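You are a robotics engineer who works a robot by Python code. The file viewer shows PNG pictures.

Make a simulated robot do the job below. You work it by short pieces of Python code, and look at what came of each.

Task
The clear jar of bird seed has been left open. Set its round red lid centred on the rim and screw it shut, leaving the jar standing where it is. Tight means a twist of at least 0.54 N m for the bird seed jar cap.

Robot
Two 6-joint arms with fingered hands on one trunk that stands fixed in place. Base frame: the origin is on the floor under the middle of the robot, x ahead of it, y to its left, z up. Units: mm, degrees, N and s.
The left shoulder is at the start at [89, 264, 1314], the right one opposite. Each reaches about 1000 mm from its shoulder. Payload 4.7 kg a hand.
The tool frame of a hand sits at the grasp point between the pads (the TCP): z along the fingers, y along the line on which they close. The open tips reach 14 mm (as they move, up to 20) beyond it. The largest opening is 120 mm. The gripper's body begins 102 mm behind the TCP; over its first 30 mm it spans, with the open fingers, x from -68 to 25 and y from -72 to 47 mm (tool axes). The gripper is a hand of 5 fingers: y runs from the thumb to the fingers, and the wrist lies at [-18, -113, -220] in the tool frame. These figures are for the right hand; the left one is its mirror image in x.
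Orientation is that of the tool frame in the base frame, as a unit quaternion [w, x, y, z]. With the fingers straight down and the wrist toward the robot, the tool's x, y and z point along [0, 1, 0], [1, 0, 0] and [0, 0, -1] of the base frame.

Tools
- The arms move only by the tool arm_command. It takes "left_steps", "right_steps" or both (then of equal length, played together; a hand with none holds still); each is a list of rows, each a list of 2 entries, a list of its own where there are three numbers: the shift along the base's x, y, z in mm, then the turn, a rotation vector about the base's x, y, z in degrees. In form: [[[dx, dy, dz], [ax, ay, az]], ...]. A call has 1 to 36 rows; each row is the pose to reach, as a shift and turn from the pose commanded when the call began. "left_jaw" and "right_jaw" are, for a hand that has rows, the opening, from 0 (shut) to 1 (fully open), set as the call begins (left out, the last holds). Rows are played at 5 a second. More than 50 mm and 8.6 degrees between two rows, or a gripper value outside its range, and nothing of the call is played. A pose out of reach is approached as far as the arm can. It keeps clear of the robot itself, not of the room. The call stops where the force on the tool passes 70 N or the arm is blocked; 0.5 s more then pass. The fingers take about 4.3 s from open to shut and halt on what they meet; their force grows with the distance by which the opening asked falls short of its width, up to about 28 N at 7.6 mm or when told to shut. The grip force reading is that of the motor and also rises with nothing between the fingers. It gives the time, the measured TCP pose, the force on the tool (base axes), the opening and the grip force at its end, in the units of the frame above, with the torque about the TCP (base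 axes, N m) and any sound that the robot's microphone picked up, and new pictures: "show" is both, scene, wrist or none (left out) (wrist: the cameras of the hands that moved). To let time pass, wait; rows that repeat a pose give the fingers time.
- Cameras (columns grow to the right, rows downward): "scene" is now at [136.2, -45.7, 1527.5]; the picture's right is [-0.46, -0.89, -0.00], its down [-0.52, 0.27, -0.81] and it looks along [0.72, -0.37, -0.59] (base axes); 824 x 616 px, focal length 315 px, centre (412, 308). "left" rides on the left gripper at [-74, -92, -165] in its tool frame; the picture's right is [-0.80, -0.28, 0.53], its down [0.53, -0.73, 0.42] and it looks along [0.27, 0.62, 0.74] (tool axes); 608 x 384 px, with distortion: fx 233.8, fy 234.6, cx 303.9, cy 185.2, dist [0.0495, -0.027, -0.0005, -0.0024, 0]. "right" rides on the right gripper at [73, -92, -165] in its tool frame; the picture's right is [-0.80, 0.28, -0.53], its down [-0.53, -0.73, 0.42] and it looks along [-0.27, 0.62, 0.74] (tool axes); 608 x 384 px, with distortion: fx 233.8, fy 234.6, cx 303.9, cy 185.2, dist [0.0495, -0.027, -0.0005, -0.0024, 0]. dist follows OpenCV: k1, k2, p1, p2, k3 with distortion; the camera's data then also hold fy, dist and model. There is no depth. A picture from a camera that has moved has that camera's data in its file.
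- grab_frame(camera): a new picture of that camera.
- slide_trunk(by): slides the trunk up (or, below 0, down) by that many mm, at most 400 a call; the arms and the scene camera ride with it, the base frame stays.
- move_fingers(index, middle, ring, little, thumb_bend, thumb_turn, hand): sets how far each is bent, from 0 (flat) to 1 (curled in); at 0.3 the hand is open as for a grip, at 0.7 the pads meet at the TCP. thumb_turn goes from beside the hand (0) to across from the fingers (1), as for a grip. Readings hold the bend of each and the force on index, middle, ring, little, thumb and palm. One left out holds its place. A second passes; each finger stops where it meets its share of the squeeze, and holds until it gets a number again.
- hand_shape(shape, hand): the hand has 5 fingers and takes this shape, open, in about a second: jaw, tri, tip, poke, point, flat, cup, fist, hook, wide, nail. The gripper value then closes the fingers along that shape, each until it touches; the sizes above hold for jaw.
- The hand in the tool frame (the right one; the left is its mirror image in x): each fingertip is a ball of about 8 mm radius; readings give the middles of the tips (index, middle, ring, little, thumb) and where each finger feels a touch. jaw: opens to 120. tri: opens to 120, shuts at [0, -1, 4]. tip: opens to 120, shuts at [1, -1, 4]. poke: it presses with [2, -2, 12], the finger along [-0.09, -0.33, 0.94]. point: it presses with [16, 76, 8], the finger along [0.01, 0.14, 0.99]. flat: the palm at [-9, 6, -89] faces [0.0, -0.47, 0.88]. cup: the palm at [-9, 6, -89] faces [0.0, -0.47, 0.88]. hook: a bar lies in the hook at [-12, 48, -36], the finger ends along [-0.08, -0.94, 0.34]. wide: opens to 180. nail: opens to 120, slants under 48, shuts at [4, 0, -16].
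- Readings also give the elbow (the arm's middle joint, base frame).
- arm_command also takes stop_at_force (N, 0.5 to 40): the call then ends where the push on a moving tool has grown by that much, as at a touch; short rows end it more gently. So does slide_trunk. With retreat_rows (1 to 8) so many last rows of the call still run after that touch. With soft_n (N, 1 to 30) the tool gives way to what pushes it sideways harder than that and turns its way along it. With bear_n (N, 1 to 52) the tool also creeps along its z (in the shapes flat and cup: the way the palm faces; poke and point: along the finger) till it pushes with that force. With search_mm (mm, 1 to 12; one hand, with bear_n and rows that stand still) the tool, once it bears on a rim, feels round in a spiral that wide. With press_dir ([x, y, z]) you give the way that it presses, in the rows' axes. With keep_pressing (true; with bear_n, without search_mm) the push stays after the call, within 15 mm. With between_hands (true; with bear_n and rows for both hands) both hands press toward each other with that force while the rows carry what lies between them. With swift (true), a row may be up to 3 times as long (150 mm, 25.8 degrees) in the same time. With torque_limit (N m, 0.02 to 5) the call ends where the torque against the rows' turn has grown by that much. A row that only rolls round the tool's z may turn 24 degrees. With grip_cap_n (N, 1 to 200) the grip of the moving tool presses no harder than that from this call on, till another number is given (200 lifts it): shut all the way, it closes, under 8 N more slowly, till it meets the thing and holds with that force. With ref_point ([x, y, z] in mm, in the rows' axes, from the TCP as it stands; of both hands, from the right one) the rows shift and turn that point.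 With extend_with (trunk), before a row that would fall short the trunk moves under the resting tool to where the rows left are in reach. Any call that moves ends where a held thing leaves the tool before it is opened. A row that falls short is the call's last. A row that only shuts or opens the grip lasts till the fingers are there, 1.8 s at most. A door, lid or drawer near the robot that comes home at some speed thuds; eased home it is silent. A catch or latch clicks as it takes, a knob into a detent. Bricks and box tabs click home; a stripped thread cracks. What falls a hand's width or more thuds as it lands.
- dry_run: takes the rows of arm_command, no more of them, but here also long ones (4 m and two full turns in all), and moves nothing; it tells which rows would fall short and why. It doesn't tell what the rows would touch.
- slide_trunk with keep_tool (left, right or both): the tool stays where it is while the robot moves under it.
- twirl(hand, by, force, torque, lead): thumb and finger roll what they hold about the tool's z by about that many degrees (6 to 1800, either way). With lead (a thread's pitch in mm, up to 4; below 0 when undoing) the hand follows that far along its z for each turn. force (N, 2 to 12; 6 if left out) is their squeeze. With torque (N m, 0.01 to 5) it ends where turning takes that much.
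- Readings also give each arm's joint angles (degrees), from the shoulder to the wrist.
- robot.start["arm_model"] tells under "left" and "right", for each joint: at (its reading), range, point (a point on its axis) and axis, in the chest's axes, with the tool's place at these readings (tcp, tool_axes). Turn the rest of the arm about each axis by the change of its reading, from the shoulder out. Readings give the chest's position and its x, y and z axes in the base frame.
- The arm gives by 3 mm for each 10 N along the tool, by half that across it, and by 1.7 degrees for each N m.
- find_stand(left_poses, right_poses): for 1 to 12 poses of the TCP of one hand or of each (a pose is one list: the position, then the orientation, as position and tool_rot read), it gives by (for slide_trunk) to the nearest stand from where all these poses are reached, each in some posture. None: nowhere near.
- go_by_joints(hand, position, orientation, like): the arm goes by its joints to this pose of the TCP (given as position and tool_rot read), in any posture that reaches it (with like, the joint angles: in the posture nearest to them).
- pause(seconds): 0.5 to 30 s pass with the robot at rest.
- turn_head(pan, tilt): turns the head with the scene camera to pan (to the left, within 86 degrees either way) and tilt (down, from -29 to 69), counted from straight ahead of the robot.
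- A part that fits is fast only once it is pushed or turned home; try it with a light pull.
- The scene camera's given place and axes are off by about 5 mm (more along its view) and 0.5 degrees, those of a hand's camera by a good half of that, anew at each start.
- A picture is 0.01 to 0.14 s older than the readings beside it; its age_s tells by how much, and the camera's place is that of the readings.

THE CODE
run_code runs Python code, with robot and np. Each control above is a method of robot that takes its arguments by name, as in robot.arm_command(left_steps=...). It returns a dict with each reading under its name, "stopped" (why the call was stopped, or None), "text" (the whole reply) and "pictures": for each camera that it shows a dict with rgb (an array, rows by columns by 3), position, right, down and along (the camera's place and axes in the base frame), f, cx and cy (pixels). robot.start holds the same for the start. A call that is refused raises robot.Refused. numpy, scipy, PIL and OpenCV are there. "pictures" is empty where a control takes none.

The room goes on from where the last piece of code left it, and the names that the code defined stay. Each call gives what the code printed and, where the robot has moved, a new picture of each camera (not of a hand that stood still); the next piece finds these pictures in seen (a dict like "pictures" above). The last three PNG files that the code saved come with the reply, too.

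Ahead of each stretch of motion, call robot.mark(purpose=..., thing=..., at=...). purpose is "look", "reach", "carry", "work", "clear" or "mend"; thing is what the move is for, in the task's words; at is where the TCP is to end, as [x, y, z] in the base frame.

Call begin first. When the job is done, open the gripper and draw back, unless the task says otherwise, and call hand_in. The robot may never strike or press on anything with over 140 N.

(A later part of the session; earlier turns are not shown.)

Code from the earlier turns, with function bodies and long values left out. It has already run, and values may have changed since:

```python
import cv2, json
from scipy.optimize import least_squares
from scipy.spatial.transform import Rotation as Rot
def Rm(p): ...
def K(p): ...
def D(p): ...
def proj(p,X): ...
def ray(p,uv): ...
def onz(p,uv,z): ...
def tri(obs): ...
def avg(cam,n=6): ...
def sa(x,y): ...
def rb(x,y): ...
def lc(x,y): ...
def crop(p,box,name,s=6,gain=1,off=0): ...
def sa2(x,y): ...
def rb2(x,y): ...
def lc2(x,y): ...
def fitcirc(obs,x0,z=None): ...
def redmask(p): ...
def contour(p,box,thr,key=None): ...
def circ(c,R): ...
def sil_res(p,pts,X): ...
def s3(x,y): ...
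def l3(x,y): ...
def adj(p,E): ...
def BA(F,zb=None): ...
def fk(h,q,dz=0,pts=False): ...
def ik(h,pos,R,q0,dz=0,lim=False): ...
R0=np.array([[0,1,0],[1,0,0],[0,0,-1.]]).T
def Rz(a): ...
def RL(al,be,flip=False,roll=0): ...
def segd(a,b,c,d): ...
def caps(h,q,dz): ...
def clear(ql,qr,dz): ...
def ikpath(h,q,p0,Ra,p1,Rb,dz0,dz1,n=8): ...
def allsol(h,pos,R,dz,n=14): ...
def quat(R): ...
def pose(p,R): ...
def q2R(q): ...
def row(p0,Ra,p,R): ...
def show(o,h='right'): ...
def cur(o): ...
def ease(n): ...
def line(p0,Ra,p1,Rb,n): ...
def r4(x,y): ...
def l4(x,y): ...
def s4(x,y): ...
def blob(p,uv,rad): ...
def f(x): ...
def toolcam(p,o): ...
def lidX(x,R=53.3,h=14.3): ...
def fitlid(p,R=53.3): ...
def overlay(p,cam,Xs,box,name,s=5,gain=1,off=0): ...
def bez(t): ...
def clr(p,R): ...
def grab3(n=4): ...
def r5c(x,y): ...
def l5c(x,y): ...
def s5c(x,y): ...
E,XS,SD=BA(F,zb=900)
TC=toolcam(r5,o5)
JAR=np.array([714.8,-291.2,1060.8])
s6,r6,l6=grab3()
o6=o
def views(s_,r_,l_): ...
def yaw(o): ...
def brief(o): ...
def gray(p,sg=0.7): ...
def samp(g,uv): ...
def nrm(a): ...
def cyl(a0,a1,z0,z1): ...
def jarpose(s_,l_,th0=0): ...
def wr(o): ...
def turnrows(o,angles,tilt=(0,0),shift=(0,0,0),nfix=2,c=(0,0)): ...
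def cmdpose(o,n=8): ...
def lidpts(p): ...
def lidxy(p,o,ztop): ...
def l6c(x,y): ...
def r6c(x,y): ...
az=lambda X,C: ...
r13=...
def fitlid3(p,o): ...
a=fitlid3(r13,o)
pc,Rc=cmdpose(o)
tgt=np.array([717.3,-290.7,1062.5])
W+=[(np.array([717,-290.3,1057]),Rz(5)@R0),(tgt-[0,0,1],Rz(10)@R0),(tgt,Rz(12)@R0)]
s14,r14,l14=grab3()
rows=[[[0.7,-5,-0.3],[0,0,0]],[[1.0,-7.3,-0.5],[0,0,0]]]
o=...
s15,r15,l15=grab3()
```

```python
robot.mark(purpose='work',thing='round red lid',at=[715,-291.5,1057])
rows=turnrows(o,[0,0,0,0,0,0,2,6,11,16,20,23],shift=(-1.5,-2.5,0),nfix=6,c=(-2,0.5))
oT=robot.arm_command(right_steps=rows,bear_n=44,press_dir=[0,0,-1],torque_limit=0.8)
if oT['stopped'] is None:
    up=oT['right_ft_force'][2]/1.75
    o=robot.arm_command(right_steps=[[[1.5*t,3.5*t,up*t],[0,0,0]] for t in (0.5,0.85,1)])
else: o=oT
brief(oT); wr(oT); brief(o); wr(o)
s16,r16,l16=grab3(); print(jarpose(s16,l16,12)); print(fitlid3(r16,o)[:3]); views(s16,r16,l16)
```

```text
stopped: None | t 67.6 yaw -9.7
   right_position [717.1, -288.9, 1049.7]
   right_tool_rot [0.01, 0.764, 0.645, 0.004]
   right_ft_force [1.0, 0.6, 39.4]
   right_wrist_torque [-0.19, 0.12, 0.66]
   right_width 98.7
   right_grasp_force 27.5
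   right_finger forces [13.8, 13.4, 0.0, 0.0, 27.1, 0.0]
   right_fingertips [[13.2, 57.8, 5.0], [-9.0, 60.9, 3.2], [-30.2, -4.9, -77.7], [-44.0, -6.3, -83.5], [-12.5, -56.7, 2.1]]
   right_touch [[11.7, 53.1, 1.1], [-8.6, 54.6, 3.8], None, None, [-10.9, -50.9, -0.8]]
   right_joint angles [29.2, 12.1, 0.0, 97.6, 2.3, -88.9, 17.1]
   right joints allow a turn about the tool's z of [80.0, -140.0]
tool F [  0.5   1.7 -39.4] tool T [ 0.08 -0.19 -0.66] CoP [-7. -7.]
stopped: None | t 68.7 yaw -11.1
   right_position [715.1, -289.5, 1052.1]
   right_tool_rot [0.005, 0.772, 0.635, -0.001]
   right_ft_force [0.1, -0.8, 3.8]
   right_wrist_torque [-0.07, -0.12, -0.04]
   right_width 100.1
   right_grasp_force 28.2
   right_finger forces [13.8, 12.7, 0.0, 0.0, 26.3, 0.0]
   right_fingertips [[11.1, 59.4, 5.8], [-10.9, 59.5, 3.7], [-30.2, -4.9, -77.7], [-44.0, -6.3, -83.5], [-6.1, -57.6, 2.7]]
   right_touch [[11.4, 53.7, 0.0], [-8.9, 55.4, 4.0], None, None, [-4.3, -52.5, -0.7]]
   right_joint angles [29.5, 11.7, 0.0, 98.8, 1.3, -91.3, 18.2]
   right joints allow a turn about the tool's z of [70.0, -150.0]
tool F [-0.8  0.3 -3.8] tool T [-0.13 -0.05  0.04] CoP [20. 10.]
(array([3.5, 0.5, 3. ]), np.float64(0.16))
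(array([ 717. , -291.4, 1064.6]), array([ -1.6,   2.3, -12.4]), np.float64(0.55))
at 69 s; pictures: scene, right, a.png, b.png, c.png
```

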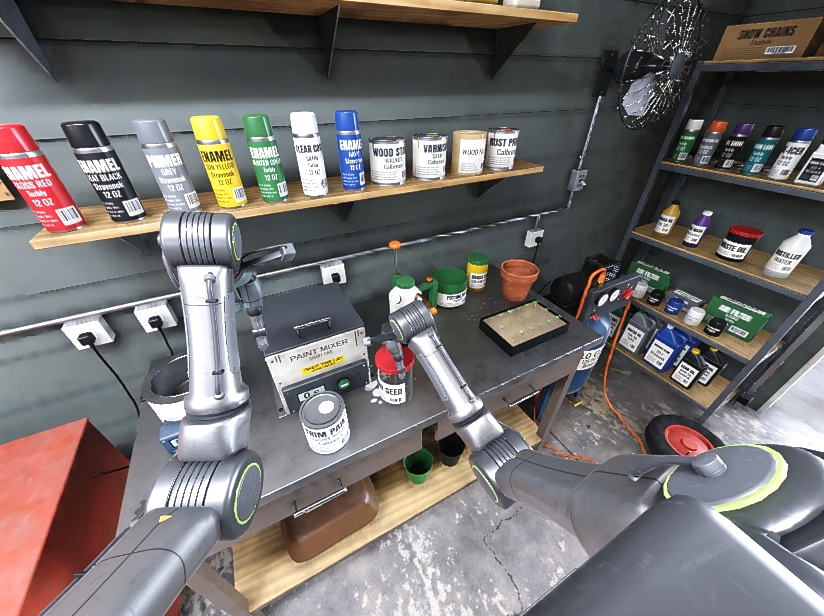

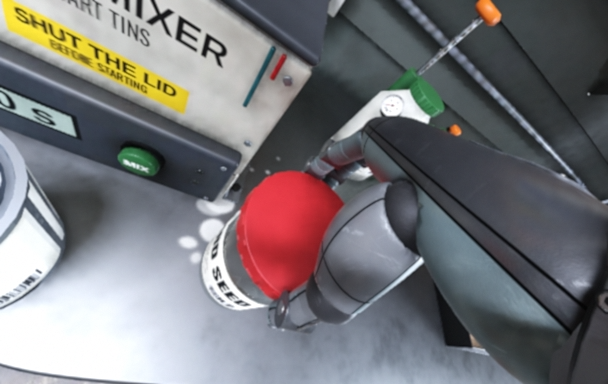

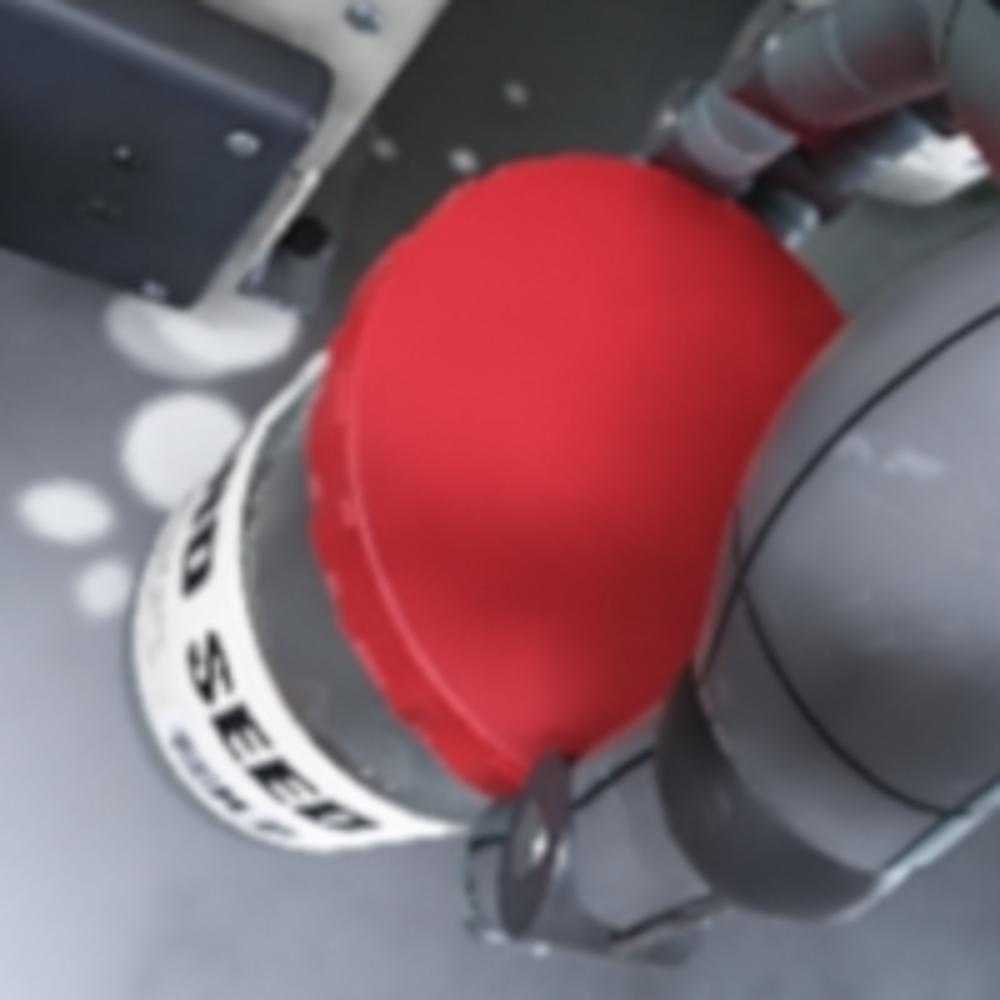

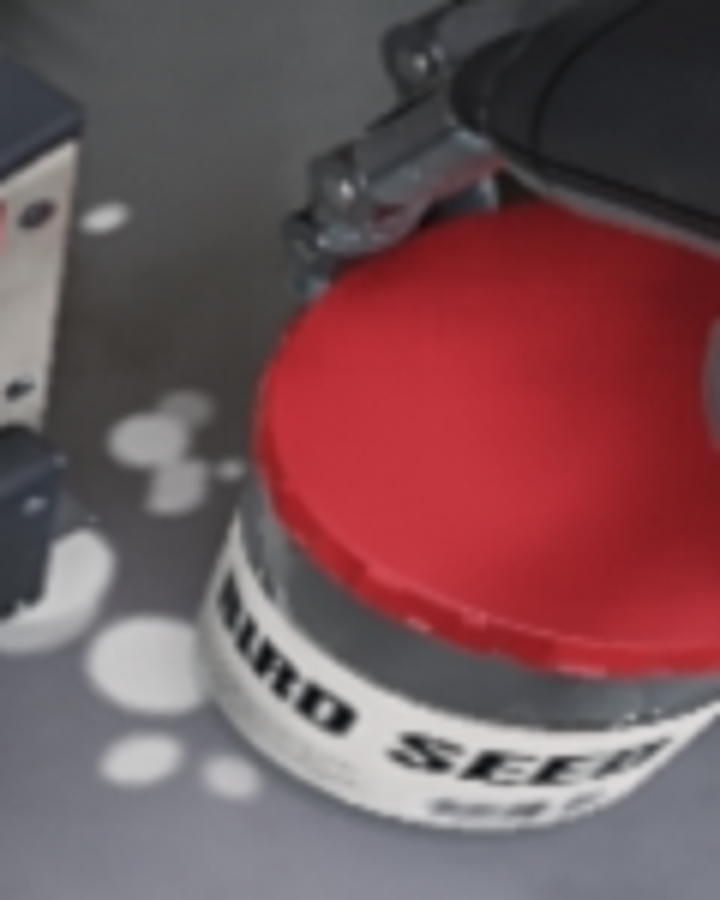

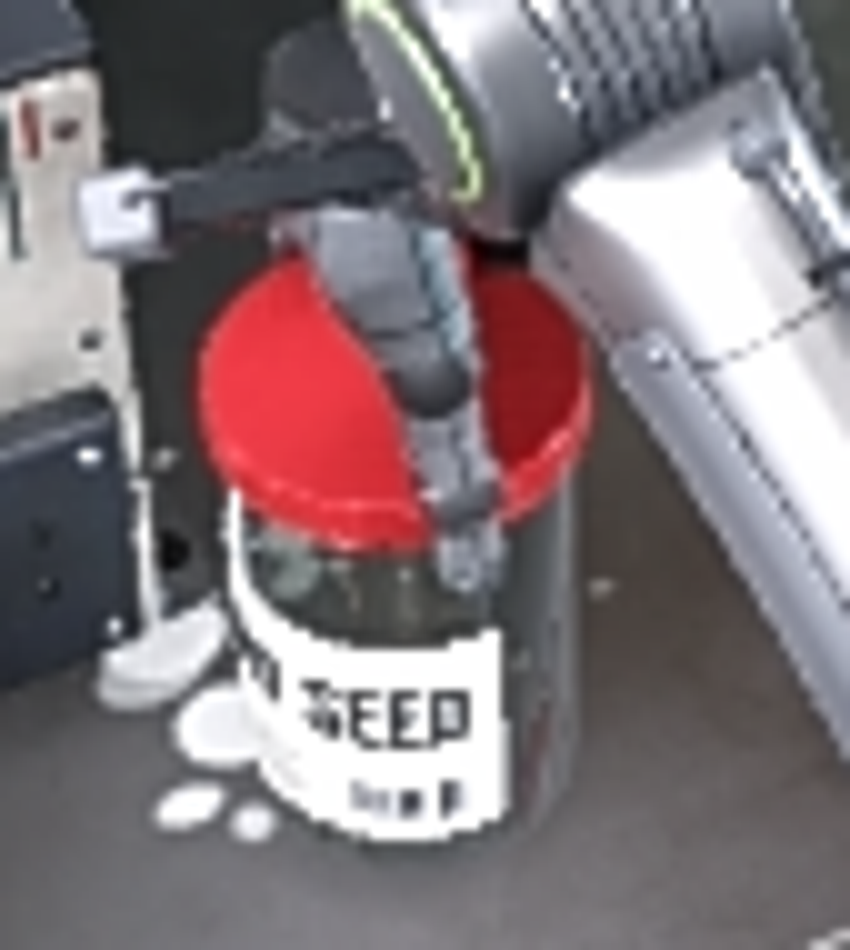

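```python
robot.mark(purpose='clear',thing='round red lid',at=[600,-380,1170])
o=robot.arm_command(right_steps=[[[0,0,1],[0,0,0]]]*3,right_jaw=1.0); brief(o)
assert o['right_width']>110 and max(o['right_finger forces'])<1
p0,Ra=cur(o)
B=np.array([p0,p0+[0,0,100],[700,-300,1165],[600,-380,1170]])
W=[bez(t) for t in ease(12)]
print([clr(p,Ra) for p in W])
o=robot.arm_command(right_steps=[row(p0,Ra,p,Ra) for p in W]); brief(o)
s17,r17,l17=grab3(6); print(jarpose(s17,l17,8))
crop(r17,(0,0,608,384),'a.png',2); crop(l17,(488,100,608,250),'b.png',6); crop(s17,(355,320,440,415),'c.png',10)
```

```text
stopped: None | t 71.4 yaw -11.4
   right_position [716.1, -288.0, 1051.3]
   right_tool_rot [0.0, 0.774, 0.634, -0.003]
   right_ft_force [0.0, 0.9, 0.2]
   right_mean force [-0.23, -0.2, 0.06]
   right_wrist_torque [-0.01, -0.01, 0.02]
   right_width 119.5
   right_grasp_force 0.0
   right_finger forces [0.0, 0.1, 0.0, 0.1, 0.1, 0.1]
   right_fingertips [[9.8, 66.1, 5.2], [-11.2, 68.4, 5.5], [-30.8, -9.3, -66.3], [-42.5, -10.1, -73.8], [0.0, -68.7, 1.5]]
   right_joint angles [29.5, 11.9, 0.0, 98.4, 1.7, -91.4, 18.5]
   right joints allow a turn about the tool's z of [70.0, -150.0]
[array([110.,  -9.,  38.]), array([112.,  -5.,  39.]), array([117.,  14.,  40.]), array([125.,  34.,  44.]), array([129.,  54.,  52.]), array([128.,  69.,  64.]), array([127.,  79.,  83.]), array([127.,  86., 107.]), array([130.,  90., 134.]), array([137.,  96., 159.]), array([144., 103., 178.]), array([147., 106., 185.])]
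stopped: None | t 74.3 yaw -11.2
   right_position [599.6, -379.9, 1167.7]
   right_tool_rot [0.0, 0.773, 0.635, -0.001]
   right_ft_force [1.1, 0.4, 0.8]
   right_wrist_torque [-0.02, -0.05, 0.0]
   right_width 119.5
   right_grasp_force 0.0
   right_finger forces [0.0, 0.0, 0.0, 0.0, 0.0, 0.0]
   right_fingertips [[10.8, 65.8, 4.4], [-11.2, 68.4, 5.5], [-30.8, -9.3, -66.3], [-42.5, -10.1, -73.8], [0.0, -68.7, 1.5]]
   right_joint angles [25.7, 35.1, 0.0, 124.3, 26.1, -110.2, 32.4]
   right joints allow a turn about the tool's z of [10.0, -110.0]
(array([ 0.7, -0.6,  4.9]), np.float64(0.18))
at 74 s; pictures: scene, right, a.png, b.png, c.png
```

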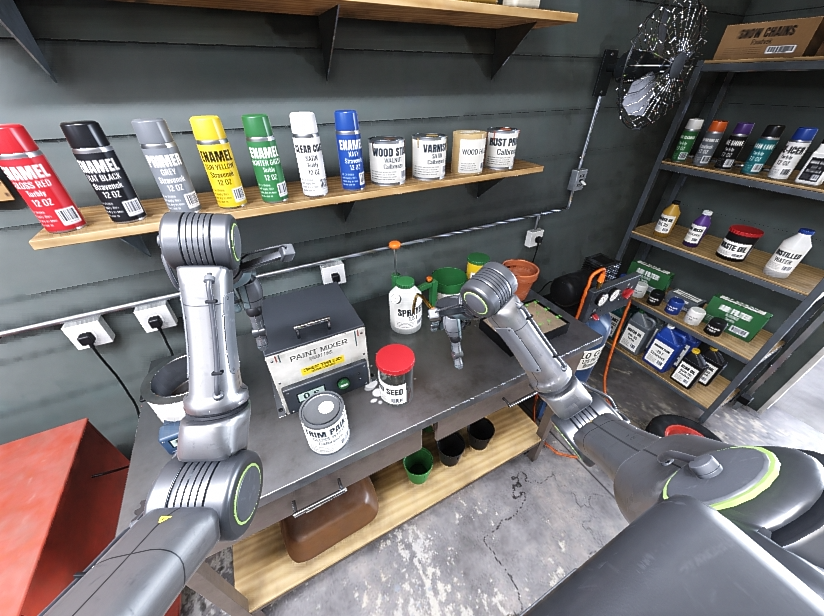

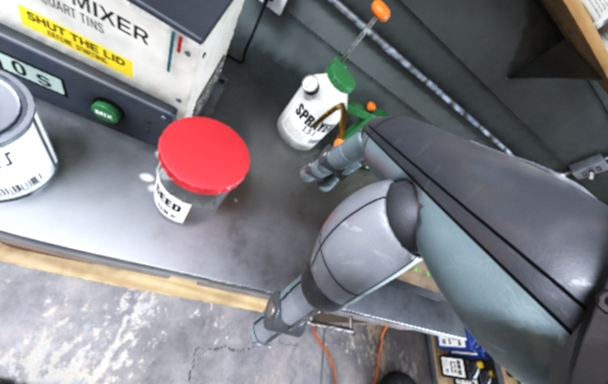

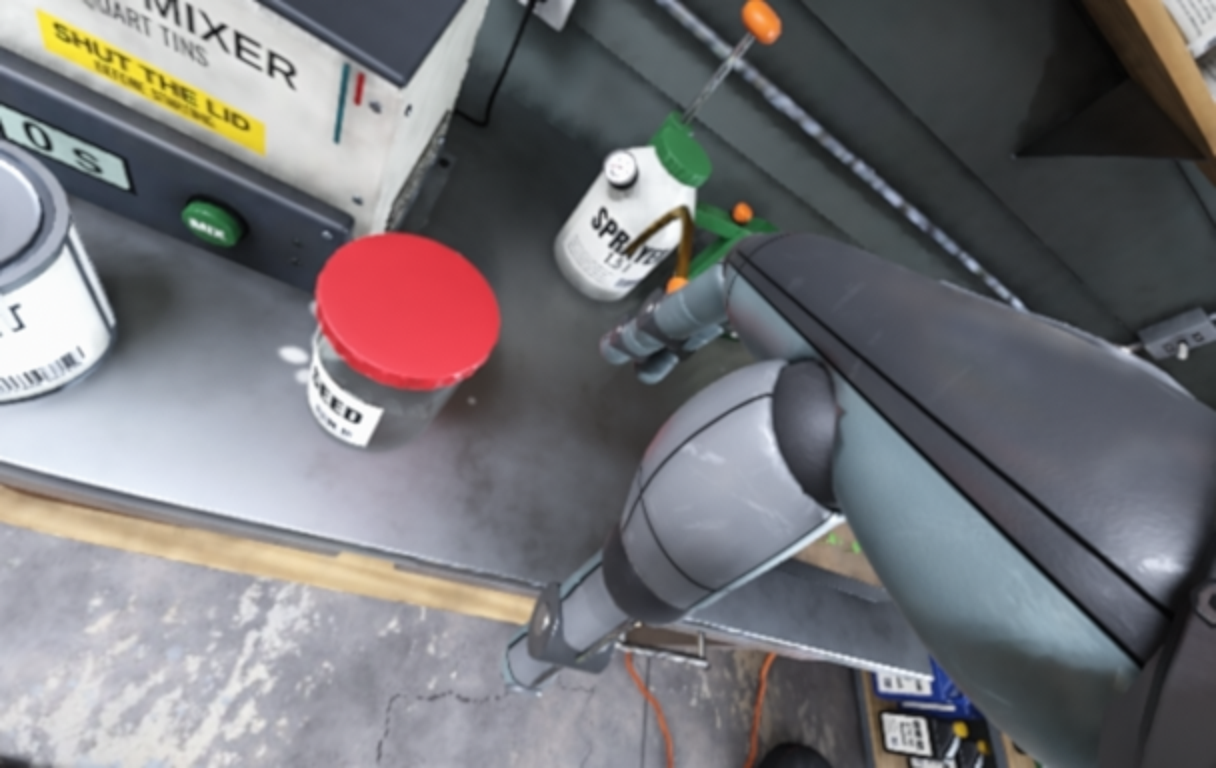

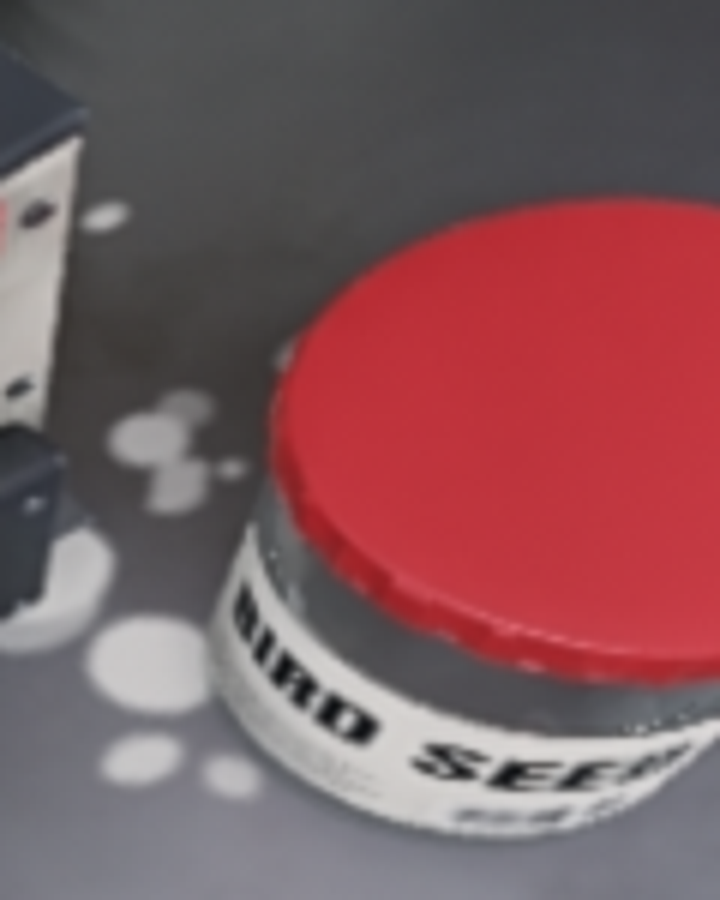

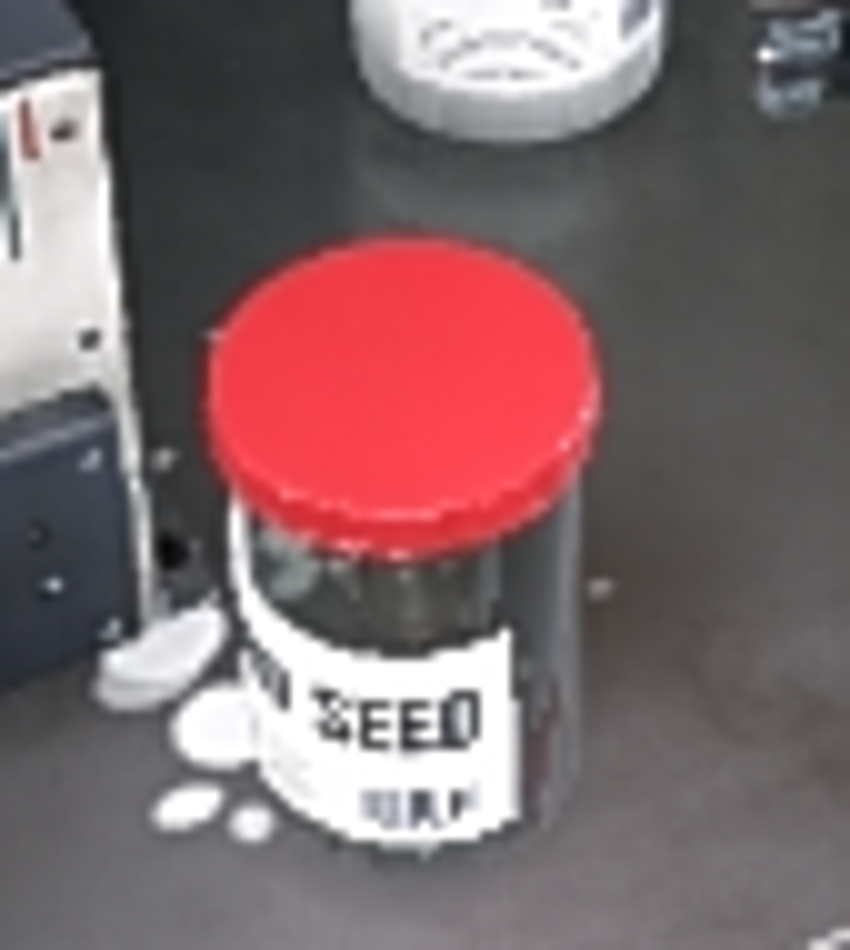

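```python
obs=[]
for p,box in[(s17,(368,335,422,385)),(r17,(148,108,260,205)),(l17,(520,120,608,225))]:
    c=contour(p,box,60)[::10]; c=c[c[:,0]<604]; obs.append((adj(p,E),c))
def LXb(x): return np.r_[circ([0,0,0],x[5]),circ([0,0,-14.3],x[5])]@Rot.from_rotvec(np.radians([x[3]-500,x[4]-500,0])).as_matrix().T+x[:3]
oo=least_squares(lambda x:np.concatenate([sil_res(p,c,LXb(x)) for p,c in obs]),[715,-291,1064,500,500,53.5],diff_step=3e-4,loss='soft_l1')
print((oo.x-[0,0,0,500,500,0]).round(1),oo.fun.std(),'jar rim',JAR)
```

```text
[ 716.1 -292.5 1059.9    1.3   -0.1   54.7] 0.39965074321739563 jar rim [ 714.8 -291.2 1060.8]
at 74 s; pictures: none, as the robot has not moved
```

Request:
hand_in()

```text
Handed in.
```

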